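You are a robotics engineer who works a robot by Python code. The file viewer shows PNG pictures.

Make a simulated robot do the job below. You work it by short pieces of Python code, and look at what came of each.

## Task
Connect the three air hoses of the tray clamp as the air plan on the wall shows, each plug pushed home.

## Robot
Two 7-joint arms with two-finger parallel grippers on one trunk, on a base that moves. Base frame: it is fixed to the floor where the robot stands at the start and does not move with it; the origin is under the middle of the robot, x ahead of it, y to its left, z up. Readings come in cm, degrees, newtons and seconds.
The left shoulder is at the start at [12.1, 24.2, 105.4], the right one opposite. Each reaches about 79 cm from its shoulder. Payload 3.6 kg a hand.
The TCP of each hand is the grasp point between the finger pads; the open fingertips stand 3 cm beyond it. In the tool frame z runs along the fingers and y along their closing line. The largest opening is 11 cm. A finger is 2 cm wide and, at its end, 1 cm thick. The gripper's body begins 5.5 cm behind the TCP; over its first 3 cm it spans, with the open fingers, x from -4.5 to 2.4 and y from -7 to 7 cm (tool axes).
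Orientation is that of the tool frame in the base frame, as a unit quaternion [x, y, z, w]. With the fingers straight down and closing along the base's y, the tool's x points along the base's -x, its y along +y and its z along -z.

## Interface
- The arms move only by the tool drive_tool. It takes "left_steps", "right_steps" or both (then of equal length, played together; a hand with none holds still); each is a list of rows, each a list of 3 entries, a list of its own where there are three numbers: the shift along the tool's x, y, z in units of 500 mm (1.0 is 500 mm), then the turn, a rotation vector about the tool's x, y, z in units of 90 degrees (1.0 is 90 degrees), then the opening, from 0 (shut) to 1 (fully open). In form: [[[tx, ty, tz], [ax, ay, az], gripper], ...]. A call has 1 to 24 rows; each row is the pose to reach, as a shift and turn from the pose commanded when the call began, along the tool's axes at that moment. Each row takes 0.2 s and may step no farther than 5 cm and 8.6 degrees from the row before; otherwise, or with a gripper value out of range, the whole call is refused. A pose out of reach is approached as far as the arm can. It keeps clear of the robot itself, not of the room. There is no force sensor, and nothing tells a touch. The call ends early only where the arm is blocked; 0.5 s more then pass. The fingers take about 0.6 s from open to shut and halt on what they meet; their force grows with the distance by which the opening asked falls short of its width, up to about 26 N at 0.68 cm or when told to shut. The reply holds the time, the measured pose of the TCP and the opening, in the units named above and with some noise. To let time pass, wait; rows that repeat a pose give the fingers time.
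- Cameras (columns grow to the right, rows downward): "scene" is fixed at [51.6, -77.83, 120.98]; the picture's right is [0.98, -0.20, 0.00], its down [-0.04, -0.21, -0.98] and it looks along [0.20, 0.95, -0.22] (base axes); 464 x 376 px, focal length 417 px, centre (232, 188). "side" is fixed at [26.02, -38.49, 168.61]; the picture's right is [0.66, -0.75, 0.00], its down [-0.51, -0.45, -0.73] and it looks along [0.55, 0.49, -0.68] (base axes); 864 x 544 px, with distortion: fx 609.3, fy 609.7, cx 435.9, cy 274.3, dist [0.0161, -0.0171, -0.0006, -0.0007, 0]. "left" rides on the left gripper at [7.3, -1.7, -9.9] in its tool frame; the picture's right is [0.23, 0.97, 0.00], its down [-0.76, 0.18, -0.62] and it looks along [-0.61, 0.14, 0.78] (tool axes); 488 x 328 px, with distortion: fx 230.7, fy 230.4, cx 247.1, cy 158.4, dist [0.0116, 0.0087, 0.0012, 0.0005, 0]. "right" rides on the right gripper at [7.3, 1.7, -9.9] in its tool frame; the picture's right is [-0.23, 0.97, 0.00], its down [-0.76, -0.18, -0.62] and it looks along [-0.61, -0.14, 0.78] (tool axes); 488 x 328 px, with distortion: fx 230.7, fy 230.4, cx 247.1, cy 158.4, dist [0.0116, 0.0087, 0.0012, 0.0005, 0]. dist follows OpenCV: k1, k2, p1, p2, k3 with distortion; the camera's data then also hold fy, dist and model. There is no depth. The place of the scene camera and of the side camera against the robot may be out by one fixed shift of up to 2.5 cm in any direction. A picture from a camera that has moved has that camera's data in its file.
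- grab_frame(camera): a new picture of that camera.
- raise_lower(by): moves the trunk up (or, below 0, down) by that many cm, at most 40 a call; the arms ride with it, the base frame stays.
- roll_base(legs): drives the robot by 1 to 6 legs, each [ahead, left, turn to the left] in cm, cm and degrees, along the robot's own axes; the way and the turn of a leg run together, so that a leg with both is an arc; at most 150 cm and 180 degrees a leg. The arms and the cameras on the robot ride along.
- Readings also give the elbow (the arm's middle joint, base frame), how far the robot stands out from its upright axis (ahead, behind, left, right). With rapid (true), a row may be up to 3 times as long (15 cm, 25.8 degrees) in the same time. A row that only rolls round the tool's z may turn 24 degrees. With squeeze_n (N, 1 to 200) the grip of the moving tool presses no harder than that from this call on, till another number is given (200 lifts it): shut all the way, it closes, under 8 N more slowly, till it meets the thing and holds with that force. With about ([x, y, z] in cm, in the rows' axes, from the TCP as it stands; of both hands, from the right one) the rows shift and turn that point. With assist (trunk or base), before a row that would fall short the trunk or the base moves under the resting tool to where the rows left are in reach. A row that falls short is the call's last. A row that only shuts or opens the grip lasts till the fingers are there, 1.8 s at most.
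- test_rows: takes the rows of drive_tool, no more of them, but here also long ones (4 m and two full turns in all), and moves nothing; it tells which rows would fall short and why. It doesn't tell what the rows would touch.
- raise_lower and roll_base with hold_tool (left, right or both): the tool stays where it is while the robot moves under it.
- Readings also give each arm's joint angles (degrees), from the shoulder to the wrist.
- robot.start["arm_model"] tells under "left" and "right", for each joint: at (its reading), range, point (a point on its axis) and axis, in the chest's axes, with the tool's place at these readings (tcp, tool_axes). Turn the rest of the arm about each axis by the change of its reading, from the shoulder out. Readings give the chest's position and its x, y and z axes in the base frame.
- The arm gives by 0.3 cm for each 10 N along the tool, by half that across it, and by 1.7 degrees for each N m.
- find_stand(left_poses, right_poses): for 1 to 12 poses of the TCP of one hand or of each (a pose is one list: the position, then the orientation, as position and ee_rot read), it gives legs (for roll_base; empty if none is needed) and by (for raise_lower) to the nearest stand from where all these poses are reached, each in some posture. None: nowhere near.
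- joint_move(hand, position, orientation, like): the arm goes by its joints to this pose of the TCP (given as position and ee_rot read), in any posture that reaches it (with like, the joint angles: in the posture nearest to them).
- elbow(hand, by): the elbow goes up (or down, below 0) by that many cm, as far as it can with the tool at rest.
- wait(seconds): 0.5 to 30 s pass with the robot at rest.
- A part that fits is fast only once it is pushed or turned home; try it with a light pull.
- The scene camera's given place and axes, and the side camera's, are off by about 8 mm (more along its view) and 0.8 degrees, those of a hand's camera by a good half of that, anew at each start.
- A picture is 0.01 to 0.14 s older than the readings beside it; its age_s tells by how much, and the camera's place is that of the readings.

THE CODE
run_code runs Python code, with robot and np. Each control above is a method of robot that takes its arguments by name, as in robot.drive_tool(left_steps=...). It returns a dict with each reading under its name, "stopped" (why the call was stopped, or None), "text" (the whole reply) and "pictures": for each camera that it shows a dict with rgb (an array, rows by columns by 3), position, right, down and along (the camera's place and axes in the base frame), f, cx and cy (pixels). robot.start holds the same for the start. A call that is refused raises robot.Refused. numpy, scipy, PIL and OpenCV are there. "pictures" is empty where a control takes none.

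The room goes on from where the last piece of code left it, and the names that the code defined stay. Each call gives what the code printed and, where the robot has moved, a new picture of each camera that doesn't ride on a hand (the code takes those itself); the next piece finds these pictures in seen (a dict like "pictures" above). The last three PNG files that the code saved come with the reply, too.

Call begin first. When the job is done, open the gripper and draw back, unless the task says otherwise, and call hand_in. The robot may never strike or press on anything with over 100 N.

Request:
begin()

```text
The code runs in /workdir/runs/start0.
t: 0.0
left_position: [31.04, 15.7, 125.63]
left_ee_rot: [-0.001, 1.0, -0.001, -0.001]
left_grip_width: 10.98
left_joint angles: [168.5, 35.0, -87.0, 96.5, -97.9, 157.7, -169.8]
left_elbow: [24.78, 39.71, 129.43]
right_position: [37.33, -17.53, 115.68]
right_ee_rot: [0.0, 1.0, 0.0, -0.001]
right_grip_width: 10.99
right_joint angles: [152.9, 42.6, -86.3, 110.5, -96.7, 138.7, -156.1]
right_elbow: [29.1, -43.24, 123.61]
trunk travel left (down, up): [-17.3, 59.0]
robot x, y, heading: [0.07, 0.13, 0.1]
stands out: [42.6, 27.4, 46.2, 49.5]
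chest position: [10.33, -0.01, 105.97]
chest axes: [[0.9588, 0.0, -0.2841], [0.0, 1.0, 0.0], [0.2841, 0.0, 0.9588]]
at 0 s; pictures: scene, side
```

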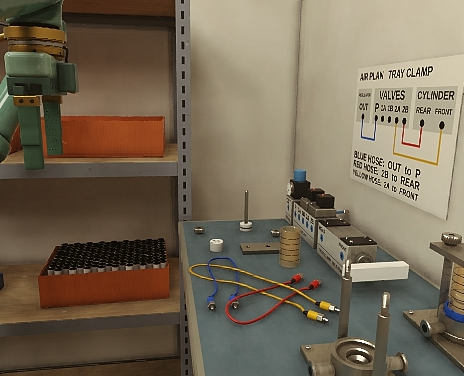

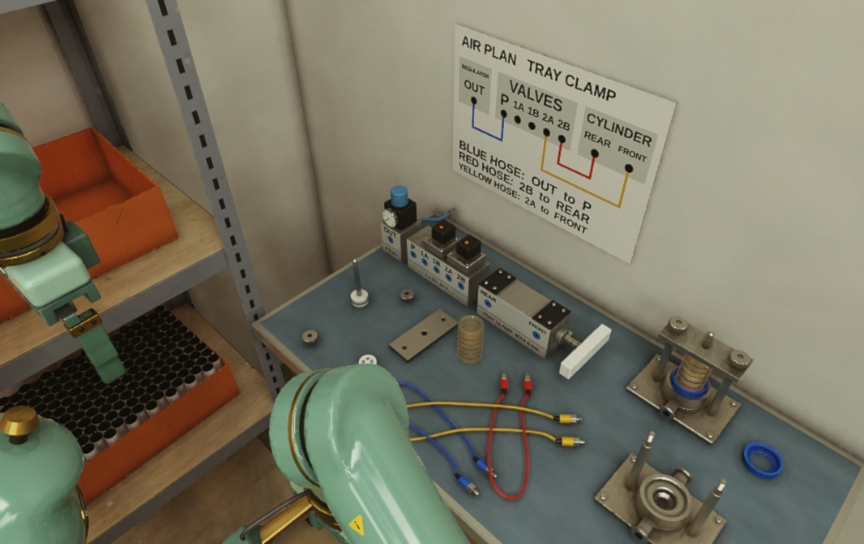

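```python
import numpy as np, cv2, json
from PIL import Image
print(robot.start.keys())
print(robot.start['arm_model'])
print(robot.start['text'])
for k,p in robot.start['pictures'].items():
    print(k,{a:b for a,b in p.items() if a!='rgb'})
def save(p,name,s=1,crop=None):
    im=p['rgb'] if isinstance(p,dict) else p
    if crop: im=im[crop[1]:crop[3],crop[0]:crop[2]]
    im=cv2.resize(im,None,fx=s,fy=s,interpolation=cv2.INTER_CUBIC)
    Image.fromarray(im).save(name)
save(robot.start['pictures']['side'],'a.png',3,(340,150,640,400))
save(robot.start['pictures']['scene'],'b.png',4,(170,150,464,376))
r=robot.grab_frame(camera='right'); print(r.keys()); print(r['text'])
save(r['pictures']['right'],'c.png',2)
```

```text
dict_keys(['stopped', 'text', 't', 'left_position', 'left_ee_rot', 'left_grip_width', 'left_joint angles', 'left_elbow', 'right_position', 'right_ee_rot', 'right_grip_width', 'right_joint angles', 'right_elbow', 'trunk travel left (down, up)', 'robot x, y, heading', 'stands out', 'chest position', 'chest axes', 'pictures', 'arm_model'])
{'left': {'at': [168.53, 34.96, -87.03, 96.5, -97.94, 157.69, -169.79], 'range': [[-66.0, 170.0], [-23.0, 147.0], [-147.0, 147.0], [2.0, 144.0], [-164.0, 164.0], [-164.0, 164.0], [-172.0, 172.0]], 'point': [[1.93, 17.37, 0.01], [1.93, 24.17, 0.01], [3.46, 29.54, 7.53], [7.19, 39.66, 26.74], [8.08, 32.96, 33.65], [8.94, 15.77, 42.98], [10.5, 15.76, 37.7]], 'axis': [[0.0, -1.0, 0.0], [-0.9801, 0.0, 0.1983], [-0.1625, -0.573, -0.8033], [0.9847, -0.0425, -0.1689], [-0.0438, 0.8781, -0.4765], [0.0048, 0.853, 0.5218], [-0.283, 0.0012, 0.9591]], 'slides': [False, False, False, False, False, False, False], 'tcp': [14.32, 15.74, 24.76], 'tool_axes': [[-0.9591, -0.0014, -0.283], [-0.001, 1.0, -0.0016], [0.283, -0.0012, -0.9591]]}, 'right':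 {'at': [152.91, 42.63, -86.3, 110.54, -96.68, 138.71, -156.07], 'range': [[-66.0, 170.0], [-23.0, 147.0], [-147.0, 147.0], [2.0, 144.0], [-164.0, 164.0], [-164.0, 164.0], [-172.0, 172.0]], 'point': [[1.93, -17.37, 0.01], [1.93, -24.17, 0.01], [5.07, -30.51, 6.15], [13.1, -43.16, 22.3], [15.35, -35.73, 28.06], [17.63, -17.61, 35.14], [19.2, -17.61, 29.86]], 'axis': [[0.0, -1.0, 0.0], [0.8906, 0.0, -0.4548], [0.3346, -0.6773, 0.6552], [-0.9086, -0.0474, 0.415], [0.1167, 0.9251, 0.3612], [-0.1951, 0.7914, -0.5793], [0.2837, 0.0, -0.9589]], 'slides': [False, False, False, False, False, False, False], 'tcp': [23.02, -17.61, 16.92], 'tool_axes': [[-0.9589, -0.0002, -0.2837], [-0.0002, 1.0, 0.0], [0.2837, 0.0, -0.9589]]}}
t: 0.0
left_position: [31.04, 15.7, 125.63]
left_ee_rot: [-0.001, 1.0, -0.001, -0.001]
left_grip_width: 10.98
left_joint angles: [168.5, 35.0, -87.0, 96.5, -97.9, 157.7, -169.8]
left_elbow: [24.78, 39.71, 129.43]
right_position: [37.33, -17.53, 115.68]
right_ee_rot: [0.0, 1.0, 0.0, -0.001]
right_grip_width: 10.99
right_joint angles: [152.9, 42.6, -86.3, 110.5, -96.7, 138.7, -156.1]
right_elbow: [29.1, -43.24, 123.61]
trunk travel left (down, up): [-17.3, 59.0]
robot x, y, heading: [0.07, 0.13, 0.1]
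stands out: [42.6, 27.4, 46.2, 49.5]
chest position: [10.33, -0.01, 105.97]
chest axes: [[0.9588, 0.0, -0.2841], [0.0, 1.0, 0.0], [0.2841, 0.0, 0.9588]]
scene {'position': array([ 51.6 , -77.83, 120.98]), 'right': array([ 0.9788, -0.2047,  0.    ]), 'down': array([-0.0449, -0.2149, -0.9756]), 'along': array([ 0.1997,  0.9549, -0.2195]), 'f': 417.1, 'cx': 232.0, 'cy': 188.0, 'age_s': 0.067}
right {'position': array([ 29.71, -15.97, 125.39]), 'right': array([0.2269, 0.9739, 0.001 ]), 'down': array([ 0.7611, -0.178 ,  0.6238]), 'along': array([ 0.6077, -0.1408, -0.7817]), 'f': 230.7, 'cx': 247.1, 'cy': 158.4, 'fy': 230.4, 'dist': array([0.0116, 0.0087, 0.0012, 0.0005, 0.    ]), 'model': 'radial', 'age_s': 0.029}
left {'position': array([ 23.87,  14.05, 135.5 ]), 'right': array([-0.2289,  0.9734, -0.0011]), 'down': array([0.7623, 0.1799, 0.6218]), 'along': array([ 0.6055,  0.1415, -0.7832]), 'f': 230.7, 'cx': 247.1, 'cy': 158.4, 'fy': 230.4, 'dist': array([0.0116, 0.0087, 0.0012, 0.0005, 0.    ]), 'model': 'radial', 'age_s': 0.035}
side {'position': array([ 26.02, -38.49, 168.61]), 'right': array([ 0.6647, -0.7471,  0.    ]), 'down': array([-0.5099, -0.4537, -0.7308]), 'along': array([ 0.546 ,  0.4858, -0.6826]), 'f': 609.3, 'cx': 435.9, 'cy': 274.3, 'fy': 609.7, 'dist': array([ 0.0161, -0.0171, -0.0006, -0.0007,  0.    ]), 'model': 'radial', 'age_s': 0.06}
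dict_keys(['stopped', 'text', 'taken', 'pictures'])
taken
at 0 s; pictures: a.png, b.png, c.png
```

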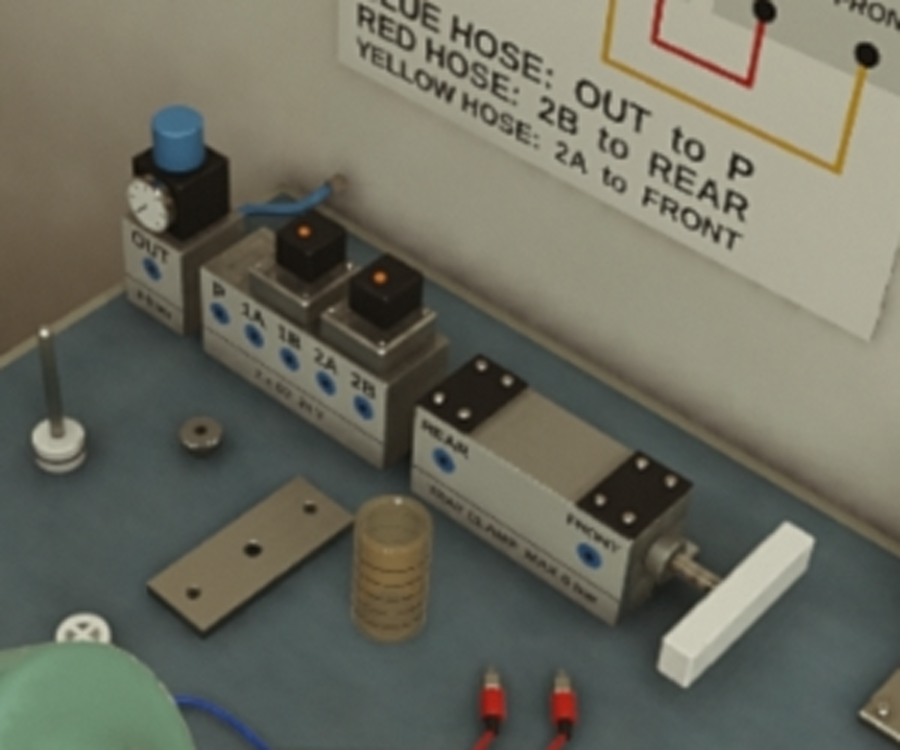

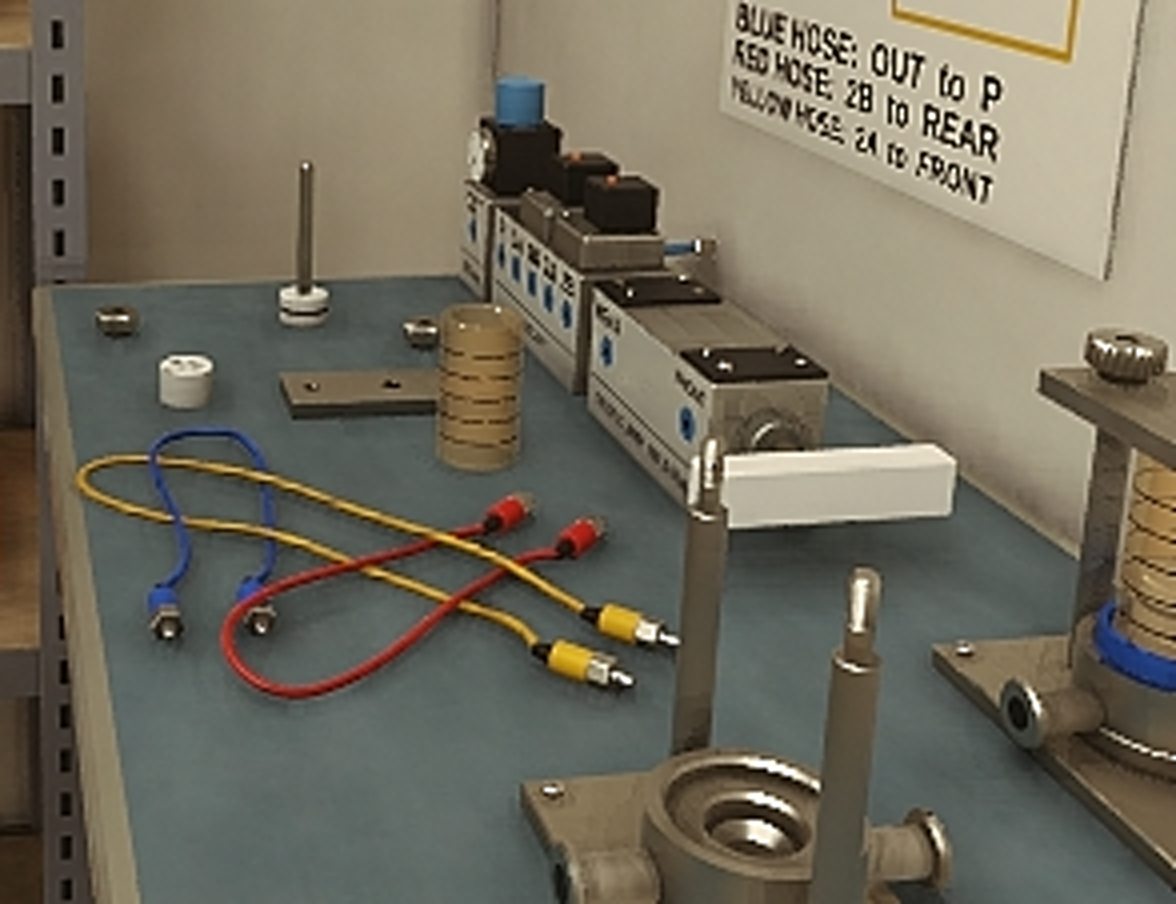

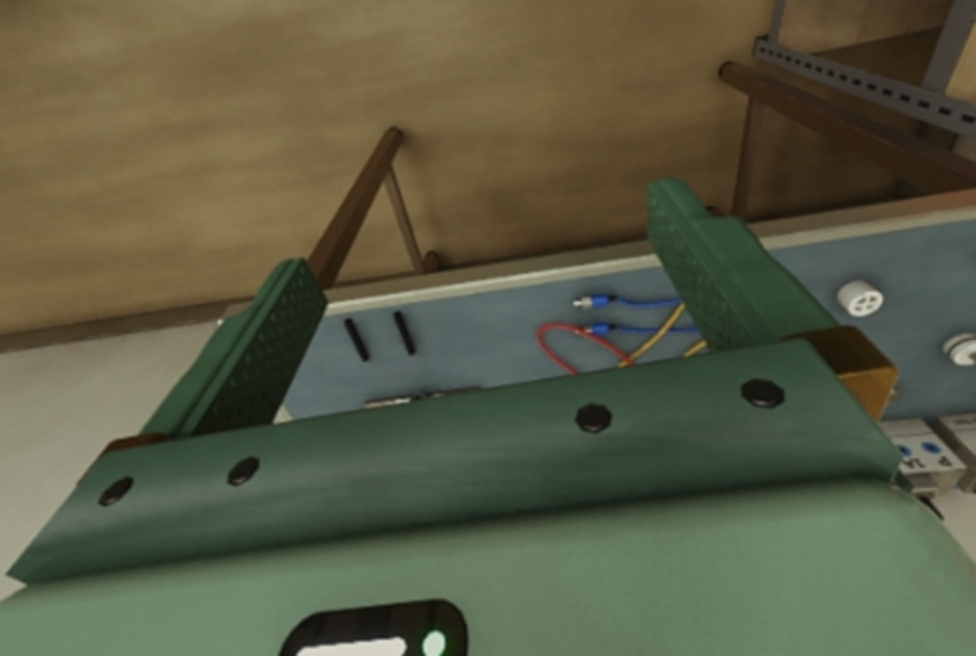

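```python
from scipy.spatial.transform import Rotation as Rot
np.set_printoptions(precision=2,suppress=True,linewidth=150)
def K(p): return np.array([[p['f'],0,p['cx']],[0,p.get('fy',p['f']),p['cy']],[0,0,1.]])
def Rc(p):
    M=np.array([p['right'],p['down'],p['along']],float).T
    u,s,v=np.linalg.svd(M); return u@v
def ray(p,uv):
    n=cv2.undistortPoints(np.array([[uv]],float),K(p),np.array(p.get('dist',np.zeros(5)),float))[0,0]
    d=Rc(p)@np.array([n[0],n[1],1]); return np.array(p['position'],float),d/np.linalg.norm(d)
def proj(p,X):
    X=np.atleast_2d(np.array(X,float)); c=(X-p['position'])@Rc(p)
    uv,_=cv2.projectPoints(c,np.zeros(3),np.zeros(3),K(p),np.array(p.get('dist',np.zeros(5)),float))
    return uv[:,0].squeeze()
def tri(obs):
    A=np.zeros((3,3));b=np.zeros(3);rs=[]
    for p,uv in obs:
        o,d=ray(p,uv);M=np.eye(3)-np.outer(d,d);A+=M;b+=M@o;rs.append((o,M))
    X=np.linalg.solve(A,b);return X,[round(float(np.linalg.norm(M@(X-o))),2) for o,M in rs]
def onplane(p,uv,val,ax=2):
    o,d=ray(p,uv);return o+d*(val-o[ax])/d[ax]
S0=robot.start['pictures']
sc=lambda u,v:(170+u/4,150+v/4)
sd=lambda u,v:(340+u/3,150+v/3)
pts={'OUT':(sc(473,229),sd(152,268)),'P':(sc(502,254),sd(220,313)),'2A':(sc(549,297),sd(326,383)),'2B':(sc(567,315),sd(364,408)),'REAR':(sc(606,351),sd(444,461)),'FRONT':(sc(687,424),sd(589,555)),
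'cyltop':(sc(480,316),sd(393,517)),'rodtop':(sc(306,163),sd(44,329)),'knob':(sc(520,82),sd(178,120)),'red1':(sc(510,513),sd(492,702)),'red2':(sc(578,537),sd(564,706)),
'y1':(sc(620,624),(565,418.5)),'y2':(sc(570,662),(568,441)),'b1':(sc(163,604),(464,483)),'b2':(sc(254,596),(481,465)),'corner':(sc(35,287),(254,326)),
'post1':(sc(711,440),(652,434)),'post2':(sc(864,572),(723,482)),'bar':(sc(950,455),sd(812,537)),'white':(sc(186,362),sd(83,630)),'nut':(sc(422,325),sd(200,432)),'platec':(sc(292,405),sd(205,628))}
for k,(a,b) in pts.items(): print(k,*tri([(S0['scene'],a),(S0['side'],b)]))
save(S0['side'],'a.png',4,(380,350,620,520))
```

```text
OUT [90.95 31.58 89.45] [0.04, 0.04]
P [90.67 24.99 89.46] [0.01, 0.01]
2A [90.24 15.43 89.43] [0.02, 0.02]
2B [90.15 12.26 89.31] [0.05, 0.05]
REAR [89.8   5.68 89.33] [0.07, 0.07]
FRONT [89.45 -5.14 89.25] [0.09, 0.09]
cyltop [81.42  3.1  92.89] [0.22, 0.22]
rodtop [77.32 26.59 96.03] [0.04, 0.04]
knob [ 94.03  31.49 100.  ] [0.0, 0.0]
red1 [79.88 -5.79 85.6 ] [0.03, 0.03]
red2 [82.19 -8.97 85.64] [0.12, 0.12]
y1 [ 80.75 -17.12  85.61] [0.18, 0.18]
y2 [ 77.47 -19.71  85.69] [0.26, 0.26]
b1 [ 61.59 -12.28  86.04] [0.05, 0.05]
b2 [ 65.57 -12.3   85.97] [0.01, 0.01]
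corner [59.99 36.16 85.67] [0.02, 0.02]
post1 [ 77.16 -30.4   99.62] [0.02, 0.02]
post2 [ 76.81 -39.96  99.63] [0.02, 0.02]
bar [ 97.79 -14.44  90.73] [0.11, 0.11]
white [67.14 13.65 87.57] [0.14, 0.14]
nut [83.75 20.45 86.46] [0.13, 0.13]
platec [72.59  9.45 86.09] [0.19, 0.19]
at 0 s; pictures: a.png
```

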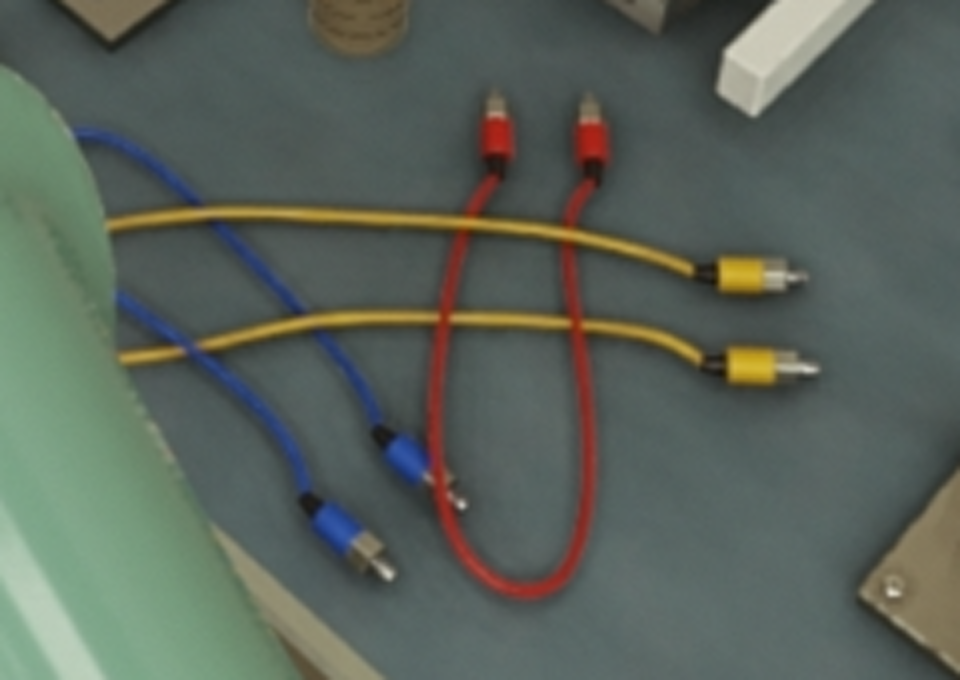

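```python
pts={'shelfcorner':((178,163),(222,250)),'shelflow':((180,300),(272,395)),'planTL':((358,68),(457,24)),'planBR':((447,220),(631,263)),'bin':((165,118),(165,185)),'wallhose':(sc(708,247),sd(338,183))}
for k,(a,b) in pts.items(): print(k,*tri([(S0['scene'],a),(S0['side'],b)]))
for uv in [(254,326),(380,246),(470,538),(863,465)]: print(uv,onplane(S0['side'],uv,85.5))
save(S0['left'],'a.png',2)
save(S0['scene'],'b.png',2.5)
save(S0['side'],'c.png',1.5)
```

```text
shelfcorner [ 60.36  39.86 101.81] [0.23, 0.23]
shelflow [60.47 39.66 59.94] [0.58, 0.58]
planTL [109.05  30.3  127.81] [0.14, 0.14]
planBR [107.56 -11.38  97.52] [0.05, 0.05]
bin [ 57.29  45.33 114.1 ] [0.37, 0.37]
wallhose [108.43  29.95  87.55] [0.04, 0.04]
(254, 326) [60.04 36.3  85.5 ]
(380, 246) [91.2  35.23 85.5 ]
(470, 538) [ 56.25 -17.84  85.5 ]
(863, 465) [103.74 -54.81  85.5 ]
at 0 s; pictures: a.png, b.png, c.png
```

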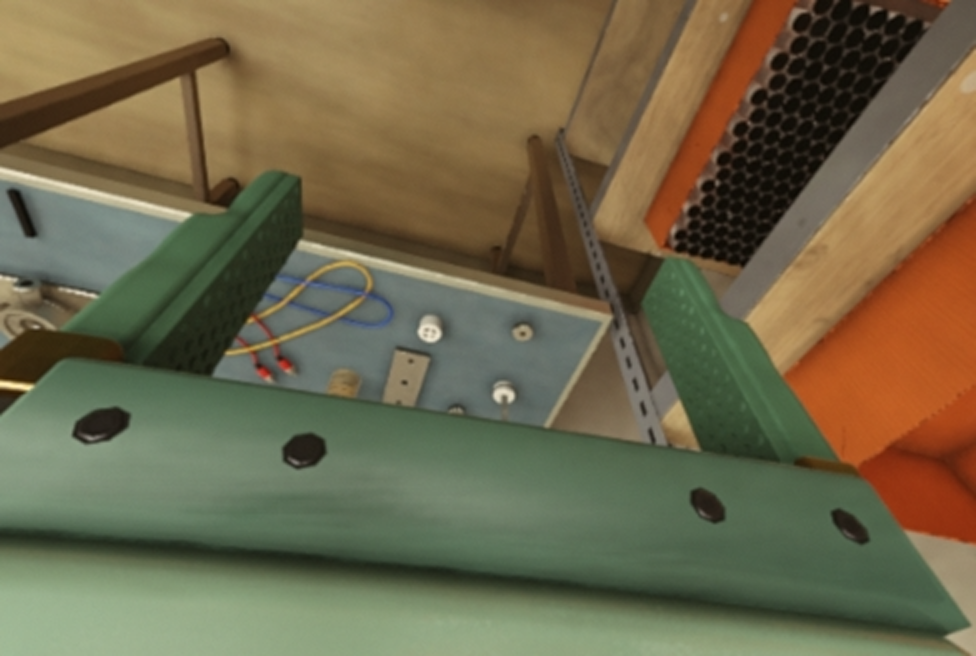

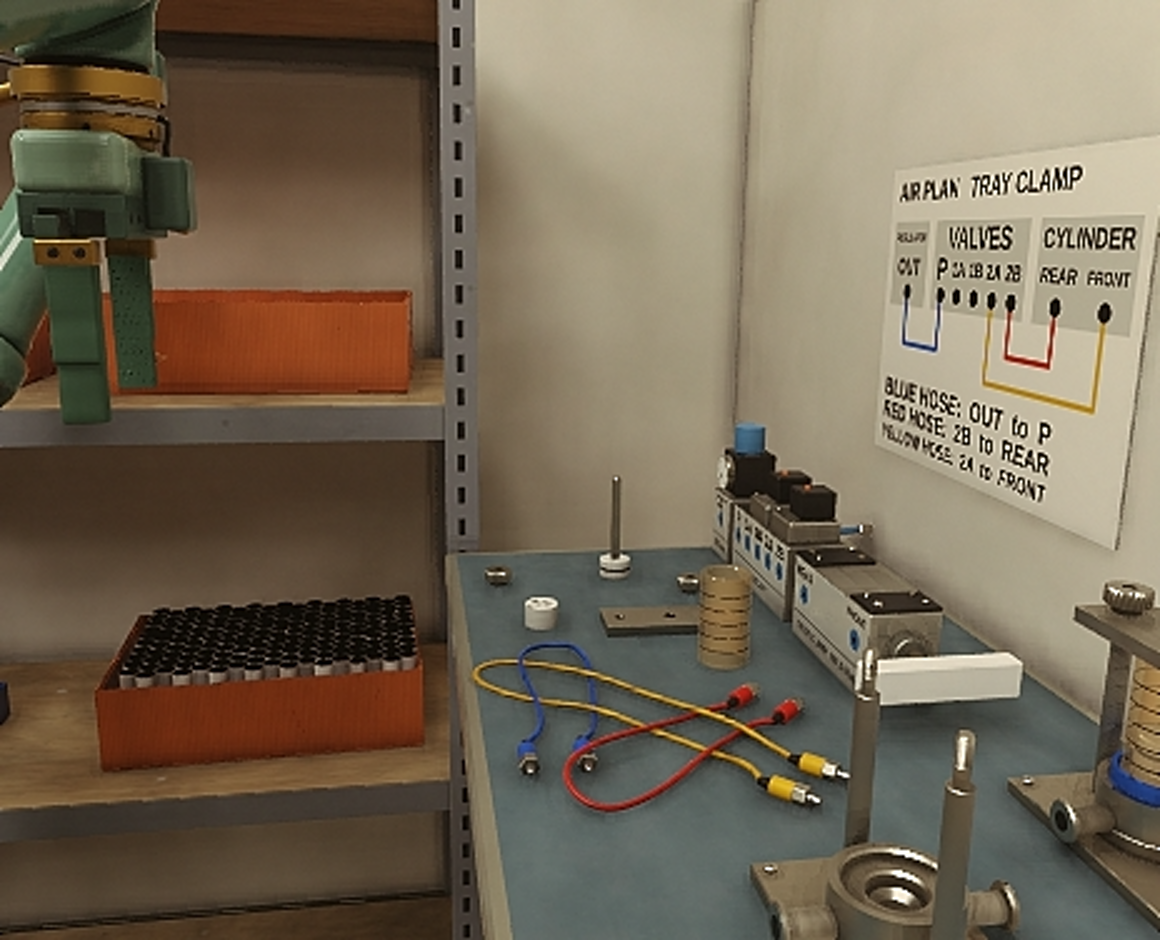

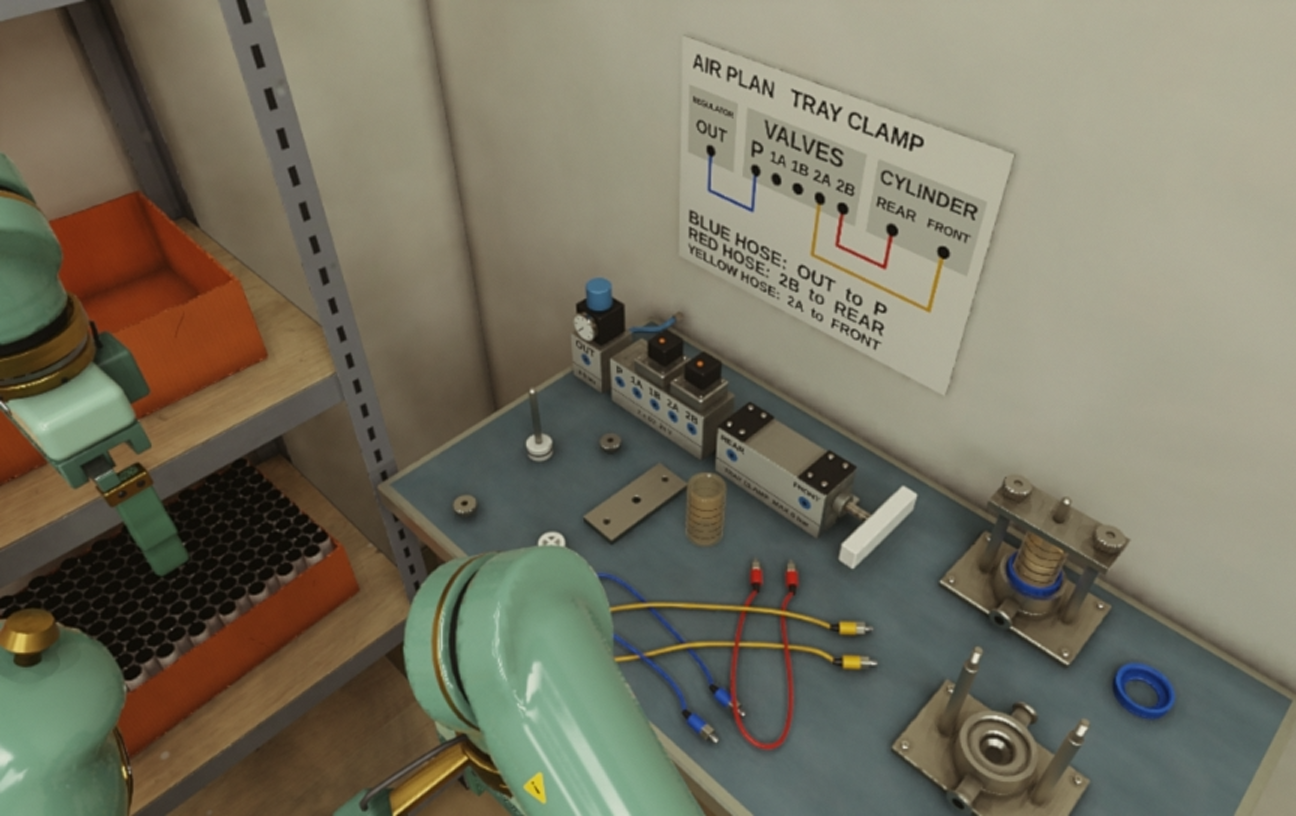

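```python
AM=robot.start['arm_model']
def fk(hand,q,st):
    m=AM[hand];R=np.eye(3);t=np.zeros(3);P=[]
    for i in range(7):
        a=np.array(m['axis'][i]);a=a/np.linalg.norm(a);p=np.array(m['point'][i])
        P.append(R@p+t)
        Ri=Rot.from_rotvec(a*np.radians(q[i]-m['at'][i])).as_matrix()
        t=t+R@(p-Ri@p);R=R@Ri
    C=np.array(st['chest axes']).T;c=np.array(st['chest position'])
    return C@(R@np.array(m['tcp'])+t)+c, C@R@np.array(m['tool_axes']).T, np.array(P)@C.T+c
st=robot.start
for h in ['left','right']:
    p,R,P=fk(h,st[h+'_joint angles'],st);print(p,Rot.from_matrix(R).as_quat());print(P)
def ori(yaw,tilt,roll=0):
    # tool x points along heading yaw (deg), fingers down, leaning so that they point 'tilt' deg toward the heading
    R0=np.array([[1,0,0],[0,-1,0],[0,0,-1.]]).T
    return Rot.from_euler('z',yaw,degrees=True).as_matrix()@Rot.from_euler('x',roll,degrees=True).as_matrix()@Rot.from_euler('y',-tilt,degrees=True).as_matrix()@R0
def quat(R): return [float(x) for x in Rot.from_matrix(R).as_quat()]
def pose(tip,R): return [float(x) for x in (np.array(tip)-R[:,2]*2.4)]+quat(R)
print(ori(0,20))
for tilt in [15,25,35]:
    ps=[pose([88,y,89.4],ori(-2.3,tilt)) for y in (31.6,25,15.4,5.7,-5.1)]+[pose([80,-6,85.6],ori(40,tilt)),pose([79,-19,85.6],ori(-48,tilt)),pose([62,-12,85.6],ori(-92,tilt))]
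    print(tilt,'right',robot.find_stand(right_poses=ps)['text'])
    print(tilt,'right no blue',robot.find_stand(right_poses=ps[2:-1])['text'])
    print(tilt,'left',robot.find_stand(left_poses=ps)['text'])
```

```text
[ 31.08  15.74 125.64] [-0.  1. -0. -0.]
[[ 12.18  17.36 105.43]
 [ 12.18  24.16 105.43]
 [ 15.79  29.54 112.2 ]
 [ 24.83  39.67 129.55]
 [ 27.64  32.97 135.93]
 [ 31.12  15.79 144.64]
 [ 31.11  15.78 139.14]]
[ 37.23 -17.61 115.66] [-0.  1.  0. -0.]
[[ 12.18 -17.38 105.43]
 [ 12.18 -24.18 105.43]
 [ 16.94 -30.52 110.43]
 [ 29.24 -43.16 123.63]
 [ 33.03 -35.73 128.52]
 [ 37.23 -17.61 134.66]
 [ 37.24 -17.61 129.15]]
[[ 0.94  0.    0.34]
 [ 0.   -1.    0.  ]
 [ 0.34  0.   -0.94]]
15 right legs: [[15.0, 15.0, 0.0], [0.0, 0.0, 60.0]]
by: 0.0
15 right no blue legs: [[30.0, 15.0, 0.0]]
by: 0.0
15 left legs: [[30.0, -7.5, 0.0]]
by: 0.0
25 right legs: [[15.0, 15.0, 0.0], [0.0, 0.0, 30.0]]
by: 0.0
25 right no blue legs: [[30.0, 15.0, 0.0]]
by: 0.0
25 left legs: [[22.5, -7.5, 0.0]]
by: 0.0
35 right legs: [[15.0, 15.0, 0.0], [0.0, 0.0, 30.0]]
by: 0.0
35 right no blue legs: [[22.5, 15.0, 0.0]]
by: 0.0
35 left legs: [[22.5, -7.5, 0.0]]
by: 0.0
at 0 s; pictures: scene, side
```

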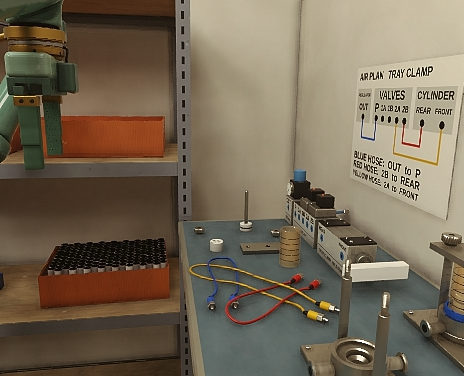

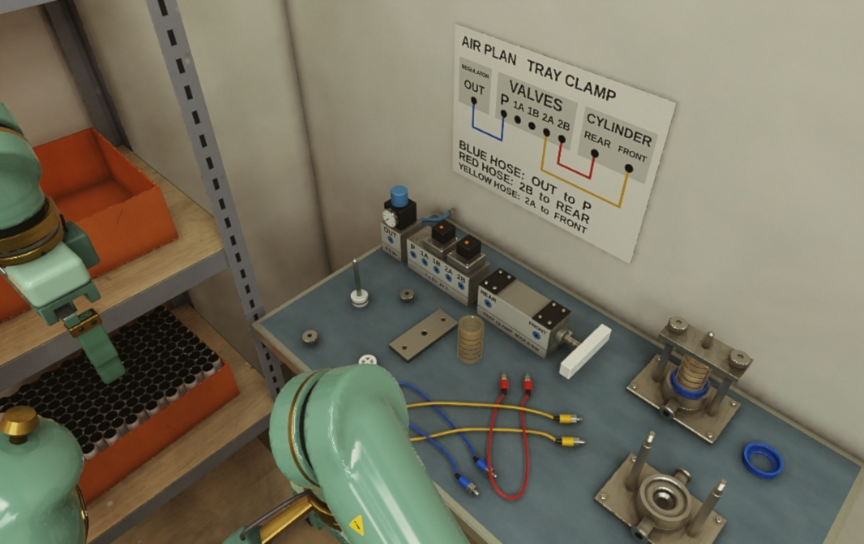

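```python
ST=robot.start
def upd(r):
    global ST
    if 'left_position' in r: ST=r
    if r.get('stopped'): print('STOPPED:',r['stopped'])
    return r
def cur(h,st=None):
    st=st or ST
    return np.array(st[h+'_position'],float),Rot.from_quat(st[h+'_ee_rot']).as_matrix()
GRIP={'left':1.0,'right':1.0}
CMD={h:cur(h) for h in GRIP}
def mkrows(h,wps,step=2.5,astep=6.,g=None,base=None):
    p0,R0=base or CMD[h]; rows=[];pa,Ra=p0,R0; poses=[]
    g=GRIP[h] if g is None else g
    for p,R in wps:
        p=np.array(p,float);rv=Rot.from_matrix(Ra.T@R).as_rotvec()
        n=max(1,int(np.ceil(max(np.linalg.norm(p-pa)/step,np.degrees(np.linalg.norm(rv))/astep)-1e-9)))
        for i in range(1,n+1):
            poses.append((pa+(p-pa)*i/n,Ra@Rot.from_rotvec(rv*i/n).as_matrix()))
        pa,Ra=p,R
    return poses
def rel(base,poses,g):
    p0,R0=base
    return [[[float(x) for x in R0.T@(p-p0)/50],[float(x) for x in Rot.from_matrix(R0.T@R).as_rotvec()/(np.pi/2)],float(g)] for p,R in poses]
def go(h,wps,step=2.5,astep=6.,g=None,**kw):
    if isinstance(wps,tuple): wps=[wps]
    if g is not None: GRIP[h]=g
    poses=mkrows(h,wps,step,astep)
    while poses:
        ch,poses=poses[:24],poses[24:]
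        r=upd(robot.drive_tool(**{h+'_steps':rel(CMD[h],ch,GRIP[h])},**kw))
        CMD[h]=ch[-1]
        if r.get('stopped'):
            print(r['text']);CMD[h]=cur(h);return r
    p,R=cur(h)
    e=p-CMD[h][0];ea=np.degrees(Rot.from_matrix(R@CMD[h][1].T).as_rotvec())
    if np.linalg.norm(e)>0.3 or np.linalg.norm(ea)>1: print('dev',h,e,ea)
    return r
def test(h,wps,base=None):
    if isinstance(wps,tuple): wps=[wps]
    return robot.test_rows(**{h+'_steps':rel(CMD[h],wps,GRIP[h])})['text']
def grab(c): return robot.grab_frame(camera=c)['pictures'][c]
def show(st=None):
    st=st or ST
    for k,v in st.items():
        if k not in('text','pictures','arm_model'): print(k,v)
L=[]
for i in range(6):
    r=upd(robot.wait(seconds=0.5));L.append(r['left_position']+r['left_ee_rot']+r['right_position']+r['robot x, y, heading'])
L=np.array(L);print(np.round(L,3).tolist())
CMD['left']=(L[:,:3].mean(0),Rot.from_quat([0,1,0,0]).as_matrix());CMD['right']=(L[:,7:10].mean(0),Rot.from_quat([0,1,0,0]).as_matrix())
p,R=CMD['right']
R2=Rot.from_euler('z',-90,degrees=True).as_matrix()@R
R3=Rot.from_euler('z',90,degrees=True).as_matrix()@R
print(test('right',[(p,R2)]));print(test('right',[(p,R3)]))
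```

```text
[[31.05, 15.72, 125.62, -0.001, 1.0, -0.001, -0.001, 37.32, -17.51, 115.72, 0.07, 0.13, 0.1], [31.06, 15.71, 125.64, -0.001, 1.0, -0.001, -0.001, 37.32, -17.51, 115.72, 0.07, 0.13, 0.1], [31.07, 15.71, 125.64, -0.001, 1.0, -0.001, -0.001, 37.32, -17.51, 115.71, 0.07, 0.13, 0.1], [31.07, 15.71, 125.64, -0.001, 1.0, -0.001, -0.001, 37.32, -17.51, 115.71, 0.07, 0.13, 0.1], [31.07, 15.71, 125.64, -0.001, 1.0, -0.001, -0.001, 37.32, -17.51, 115.71, 0.07, 0.13, 0.1], [31.07, 15.71, 125.64, -0.001, 1.0, -0.001, -0.001, 37.32, -17.51, 115.71, 0.07, 0.13, 0.1]]
every row is in reach
right hand would fall short: row 1 (row 1: joint 7 at its end (1 is at the shoulder); short by 0.0 cm and 73.0 degrees; another posture of the arm reaches the last pose; with assist the robot looks for a place from which the rows are in reach)
at 3 s; pictures: scene, side
```

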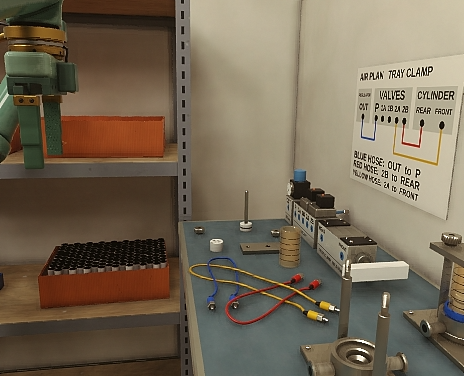

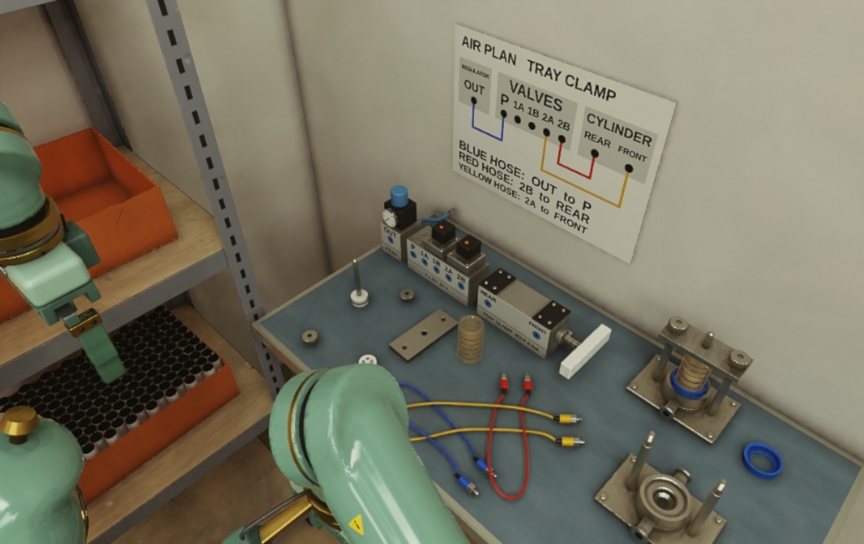

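```python
p,R=CMD['right']
R2=Rot.from_euler('z',-90,degrees=True).as_matrix()@R
R3=Rot.from_euler('x',-30,degrees=True).as_matrix()@R2
p3=p+np.array([0,-12,2])
print(test('right',[(p,R2),(p3,R3)]))
go('right',[(p,R2)]);a=grab('right');save(a,'a.png',2)
go('right',[(p3,R3)]);a=grab('right');save(a,'b.png',2)
show()
for uv in [(244,10),(50,10),(440,10),(244,150),(50,150)]: print(uv,onplane(a,uv,0))
```

```text
right hand would fall short: row 2 (row 2: joint 1, 6 at its end (1 is at the shoulder); short by 4.6 cm and 12.0 degrees; another posture of the arm reaches the last pose; with assist the robot looks for a place from which the rows are in reach)
dev right [-0.2   4.38 -0.93] [11.53  0.28  0.09]
stopped None
t 8.1
left_position [31.06, 15.73, 125.64]
left_ee_rot [-0.001, 1.0, -0.001, -0.001]
left_grip_width 10.98
left_joint angles [168.5, 35.0, -87.1, 96.5, -98.0, 157.7, -169.8]
left_elbow [24.78, 39.82, 129.56]
right_position [37.12, -25.13, 116.78]
right_ee_rot [0.697, 0.699, -0.115, 0.112]
right_grip_width 10.99
right_joint angles [169.7, 43.3, -107.3, 110.7, -120.4, 163.1, -101.1]
right_elbow [23.97, -43.61, 127.36]
right hand out of reach, approached as far as the arm can row 4 (row 4: joint 1, 6 at its end (1 is at the shoulder); short by 2.1 cm and 5.0 degrees)
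right joints allow a turn about the tool's z of [270.0, -70.0]
trunk travel left (down, up) [-17.3, 59.0]
robot x, y, heading [0.07, 0.13, 0.1]
stands out [44.2, 27.4, 46.2, 50.5]
chest position [10.31, 0.0, 106.01]
chest axes [[0.9589, 0.0, -0.2836], [0.0, 1.0, -0.0001], [0.2836, 0.0001, 0.9589]]
(244, 10) [ 33.64 -70.45   0.  ]
(50, 10) [-54.26 -49.46   0.  ]
(440, 10) [131.62 -96.06   0.  ]
(244, 150) [   6.91 -186.72    0.  ]
(50, 150) [-148.3  -136.97    0.  ]
at 8 s; pictures: scene, side, a.png, b.png
```

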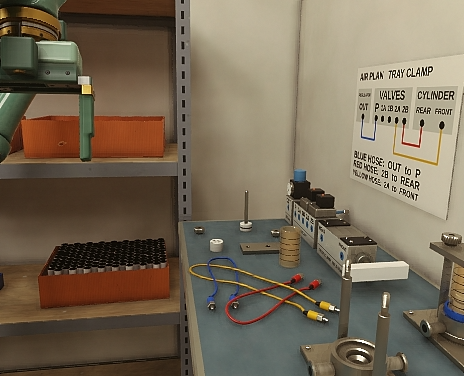

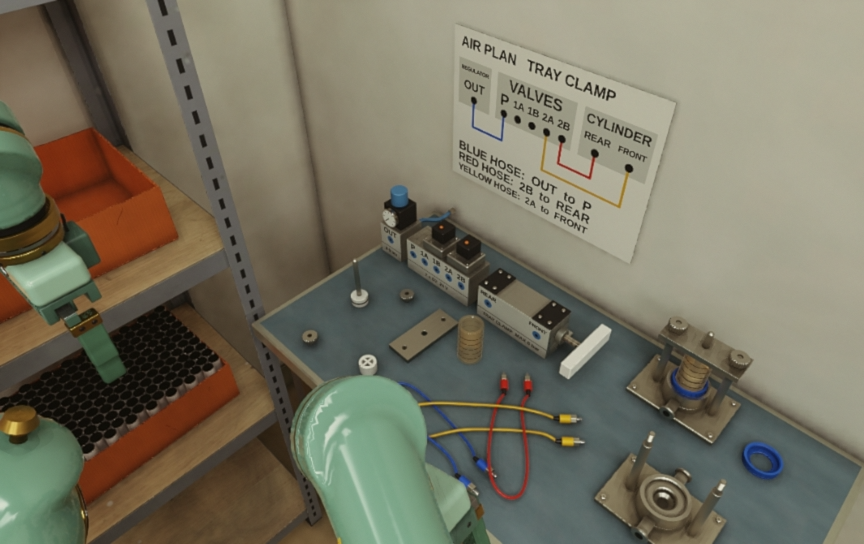

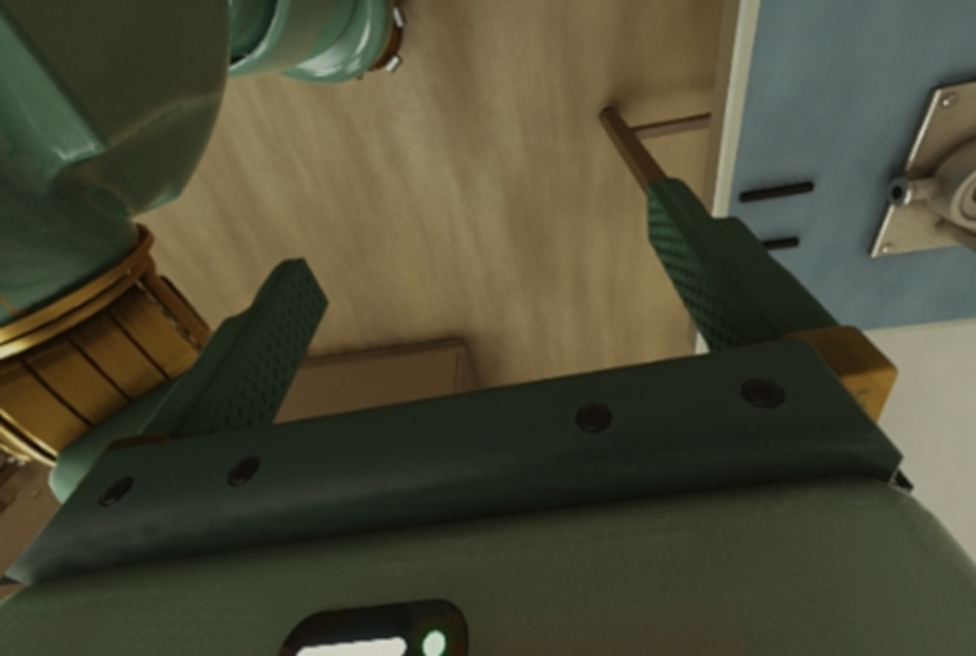

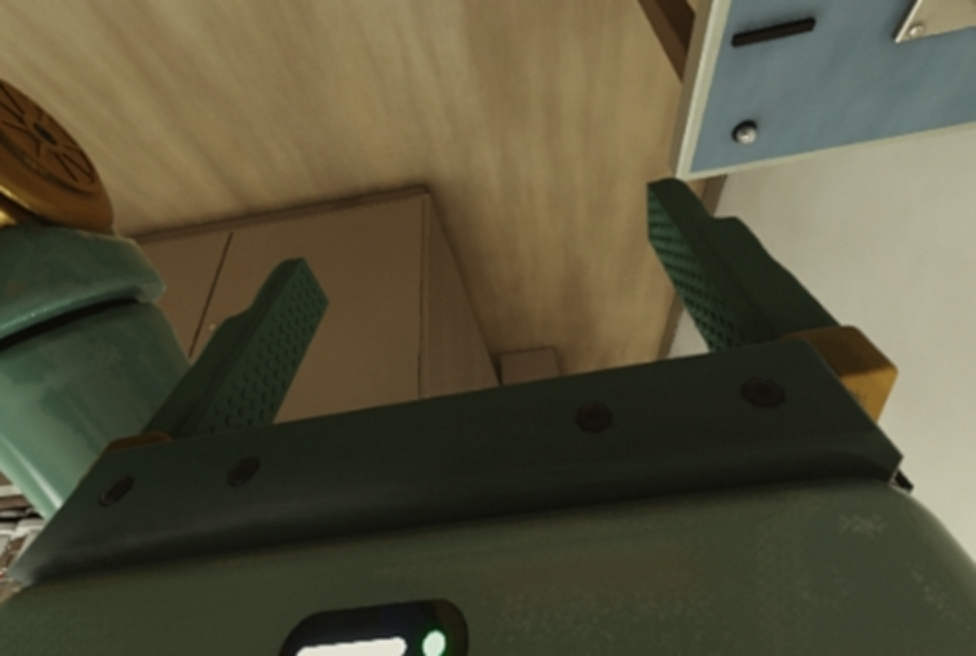

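```python
from scipy.optimize import least_squares
CMD['right']=cur('right')
def ik(h,p,R,st,q0,w=0.002):
    rg=np.array(AM[h]['range']);q0=np.clip(q0,rg[:,0]+.1,rg[:,1]-.1)
    def f(q):
        a,B,P=fk(h,q,st);return np.r_[a-p,20*Rot.from_matrix(B@R.T).as_rotvec(),w*(q-q0)]
    s=least_squares(f,q0,bounds=(rg[:,0],rg[:,1]));return s.x,np.linalg.norm(s.fun[:6]),fk(h,s.x,st)[2]
def stand(x,y,th=0):
    Z=Rot.from_euler('z',th,degrees=True).as_matrix()
    return {'chest axes':(Z@np.array(robot.start['chest axes']).T).T,'chest position':Z@np.array(robot.start['chest position'])+[x,y,0]}
tl=22
tg={'OUT':([88,31.6,89.4],-2),'2A':([88,15.4,89.4],-2),'FRONT':([88,-5,89.4],-2),'red':([80,-6,85.6],40),'yel':([79,-19,85.6],-48),'blue':([62,-12,85.6],-92)}
for b in [(22,-16,0),(26,-16,0),(26,-20,0),(24,-12,-10)]:
    s=stand(*b);print(b)
    for k,(t,y) in tg.items():
        R=ori(y,tl);p=np.array(t)-2.4*R[:,2]
        q,e,P=ik('left',p,R,s,np.array([110,30,-70,70,-60,100,20-y]))
        print(' ',k,q.round(0),round(e,2),P[3])
```

```text
(22, -16, 0)
  OUT [ 116.   62.  -97.   73. -114.   84.  -15.] 0.0 [ 51.19  34.37 107.85]
  2A [ 117.   52.  -99.   90. -121.   85.   13.] 0.0 [ 55.4   30.94 109.08]
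  FRONT [ 120.   25. -104.   86. -121.   86.   37.] 0.0 [ 63.02  18.57 111.91]
  red [ 115.   20. -100.   97. -139.  112.   81.] 0.0 [ 64.31  15.89 109.31]
  yel [ 118.   16. -104.   95. -111.   70.   14.] 0.0 [ 64.53  13.91 110.76]
  blue [ 151.   20. -137.  130.  127.  -28.  172.] 0.01 [ 57.19  16.86 124.85]
(26, -16, 0)
  OUT [ 113.   70.  -92.   85. -118.   87.  -12.] 0.0 [ 51.51  36.48 106.93]
  2A [ 116.   58.  -96.  101. -125.   89.   17.] 0.0 [ 56.91  33.12 108.34]
  FRONT [ 121.   29. -102.   98. -125.   89.   43.] 0.0 [ 66.22  20.6  111.86]
  red [ 114.   22.  -99.  107. -142.  116.   86.] 0.0 [ 68.04  16.97 109.04]
  yel [ 119.   17. -104.  105. -116.   71.   23.] 0.0 [ 68.26  14.8  111.22]
  blue [ 159.   13. -142.  138.  126.  -15.  172.] 0.01 [ 58.86  13.25 128.43]
(26, -20, 0)
  OUT [ 113.   71.  -93.   78. -116.   86.  -20.] 0.0 [ 51.15  32.65 106.89]
  2A [ 115.   62.  -95.   99. -124.   88.   10.] 0.0 [ 55.12  30.42 107.81]
  FRONT [ 120.   35. -101.  100. -126.   90.   39.] 0.0 [ 64.73  19.79 111.19]
  red [ 113.   29.  -98.  111. -144.  117.   82.] 0.0 [ 66.73  16.74 108.42]
  yel [ 118.   25. -103.  110. -117.   72.   20.] 0.0 [ 67.23  14.68 110.73]
  blue [ 159.   23. -145.  141.  121.  -20.  172.] 0.01 [ 58.14  14.62 127.21]
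(24, -12, -10)
  OUT [ 107.   83.  -83.   93. -123.   90.   -9.] 0.0 [ 52.07  38.68 105.79]
  2A [ 113.   69.  -91.  107. -130.   94.   19.] 0.0 [ 58.57  35.01 107.01]
  FRONT [ 121.   38. -102.  102. -129.   93.   46.] 0.0 [ 68.51  21.77 111.26]
  red [ 114.   29.  -99.  109. -143.  120.   88.] 0.0 [ 70.39  17.4  108.66]
  yel [ 119.   25. -104.  107. -119.   73.   27.] 0.0 [ 70.54  15.2  110.95]
  blue [ 162.   14. -147.  139.  131.  -13.  172.] 0.61 [ 60.35  12.31 129.29]
at 8 s; pictures: none, as the robot has not moved
```

```python
print(onplane(S0['side'],(18,415),0,1))
r=upd(robot.roll_base(legs=[[0,-21,0]]));show()
```

```text
[ 24.94   0.   131.87]
stopped None
t 9.9
left_position [31.1, -5.07, 125.66]
left_ee_rot [-0.002, 1.0, -0.001, -0.001]
left_grip_width 10.98
left_joint angles [168.5, 35.0, -87.1, 96.5, -98.0, 157.7, -169.8]
left_elbow [24.56, 18.7, 129.71]
right_position [37.2, -45.84, 116.9]
right_ee_rot [0.696, 0.7, -0.116, 0.112]
right_grip_width 10.99
right_joint angles [169.6, 43.4, -107.2, 110.9, -120.4, 163.1, -100.9]
right_elbow [24.03, -64.57, 127.01]
trunk travel left (down, up) [-17.3, 59.0]
robot x, y, heading [0.01, -21.03, 0.3]
stands out [44.2, 27.4, 46.3, 50.4]
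chest position [10.27, -20.84, 106.16]
chest axes [[0.9589, 0.0013, -0.2836], [-0.0017, 1.0, -0.0011], [0.2836, 0.0015, 0.9589]]
at 10 s; pictures: scene, side
```

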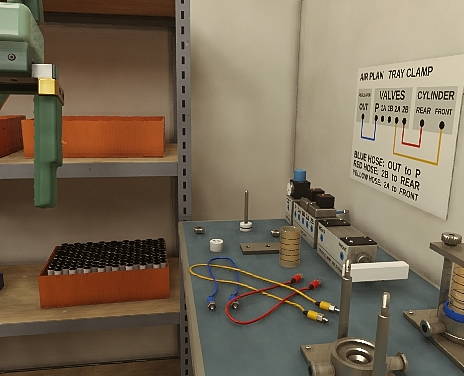

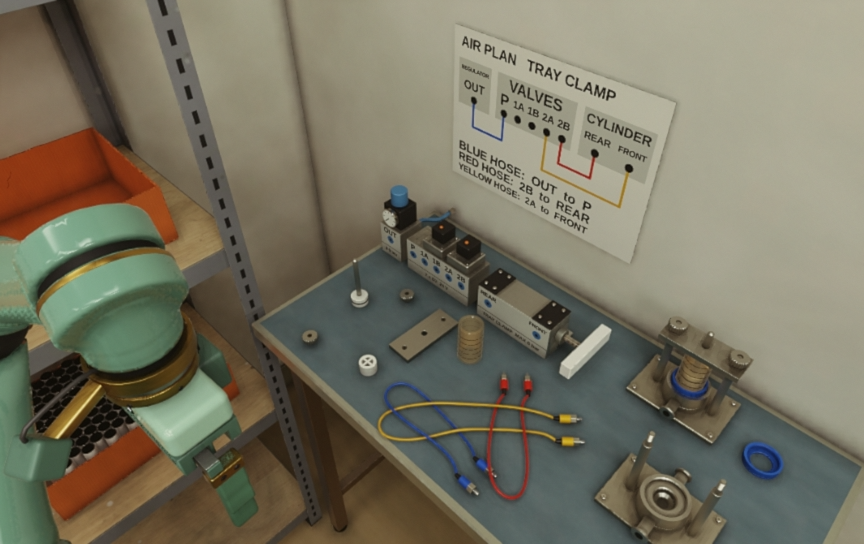

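```python
REF={'side':grab('side'),'scene':grab('scene')}
def avg(c,n=6):
    ps=[grab(c) for i in range(n)];p=dict(ps[-1]);p['rgb']=np.mean([q['rgb'].astype(float) for q in ps],0).round().astype(np.uint8)
    print('frame diff',np.abs(ps[0]['rgb'].astype(float)-ps[-1]['rgb']).mean());return p
REF={'side':avg('side'),'scene':avg('scene')}
save(REF['side'],'a.png',4,(340,300,620,520))
r=upd(robot.roll_base(legs=[[24,0,0]]));show()
```

```text
frame diff 0.7999330519244735
frame diff 0.8154690939104916
stopped None
t 13.4
left_position [54.99, -5.05, 125.67]
left_ee_rot [-0.003, 1.0, -0.001, -0.002]
left_grip_width 10.98
left_joint angles [168.5, 35.0, -87.1, 96.5, -97.9, 157.7, -169.8]
left_elbow [48.46, 19.07, 129.48]
right_position [61.25, -45.93, 116.8]
right_ee_rot [0.696, 0.7, -0.114, 0.112]
right_grip_width 10.99
right_joint angles [169.7, 43.4, -107.2, 110.8, -120.4, 163.1, -100.9]
right_elbow [48.29, -64.4, 127.19]
trunk travel left (down, up) [-17.3, 59.0]
robot x, y, heading [24.07, -21.12, 0.1]
stands out [44.2, 28.8, 46.2, 50.5]
chest position [34.25, -20.96, 106.07]
chest axes [[0.9588, 0.0041, -0.2842], [-0.0043, 1.0, 0.0], [0.2842, 0.0012, 0.9588]]
at 13 s; pictures: scene, side, a.png
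```

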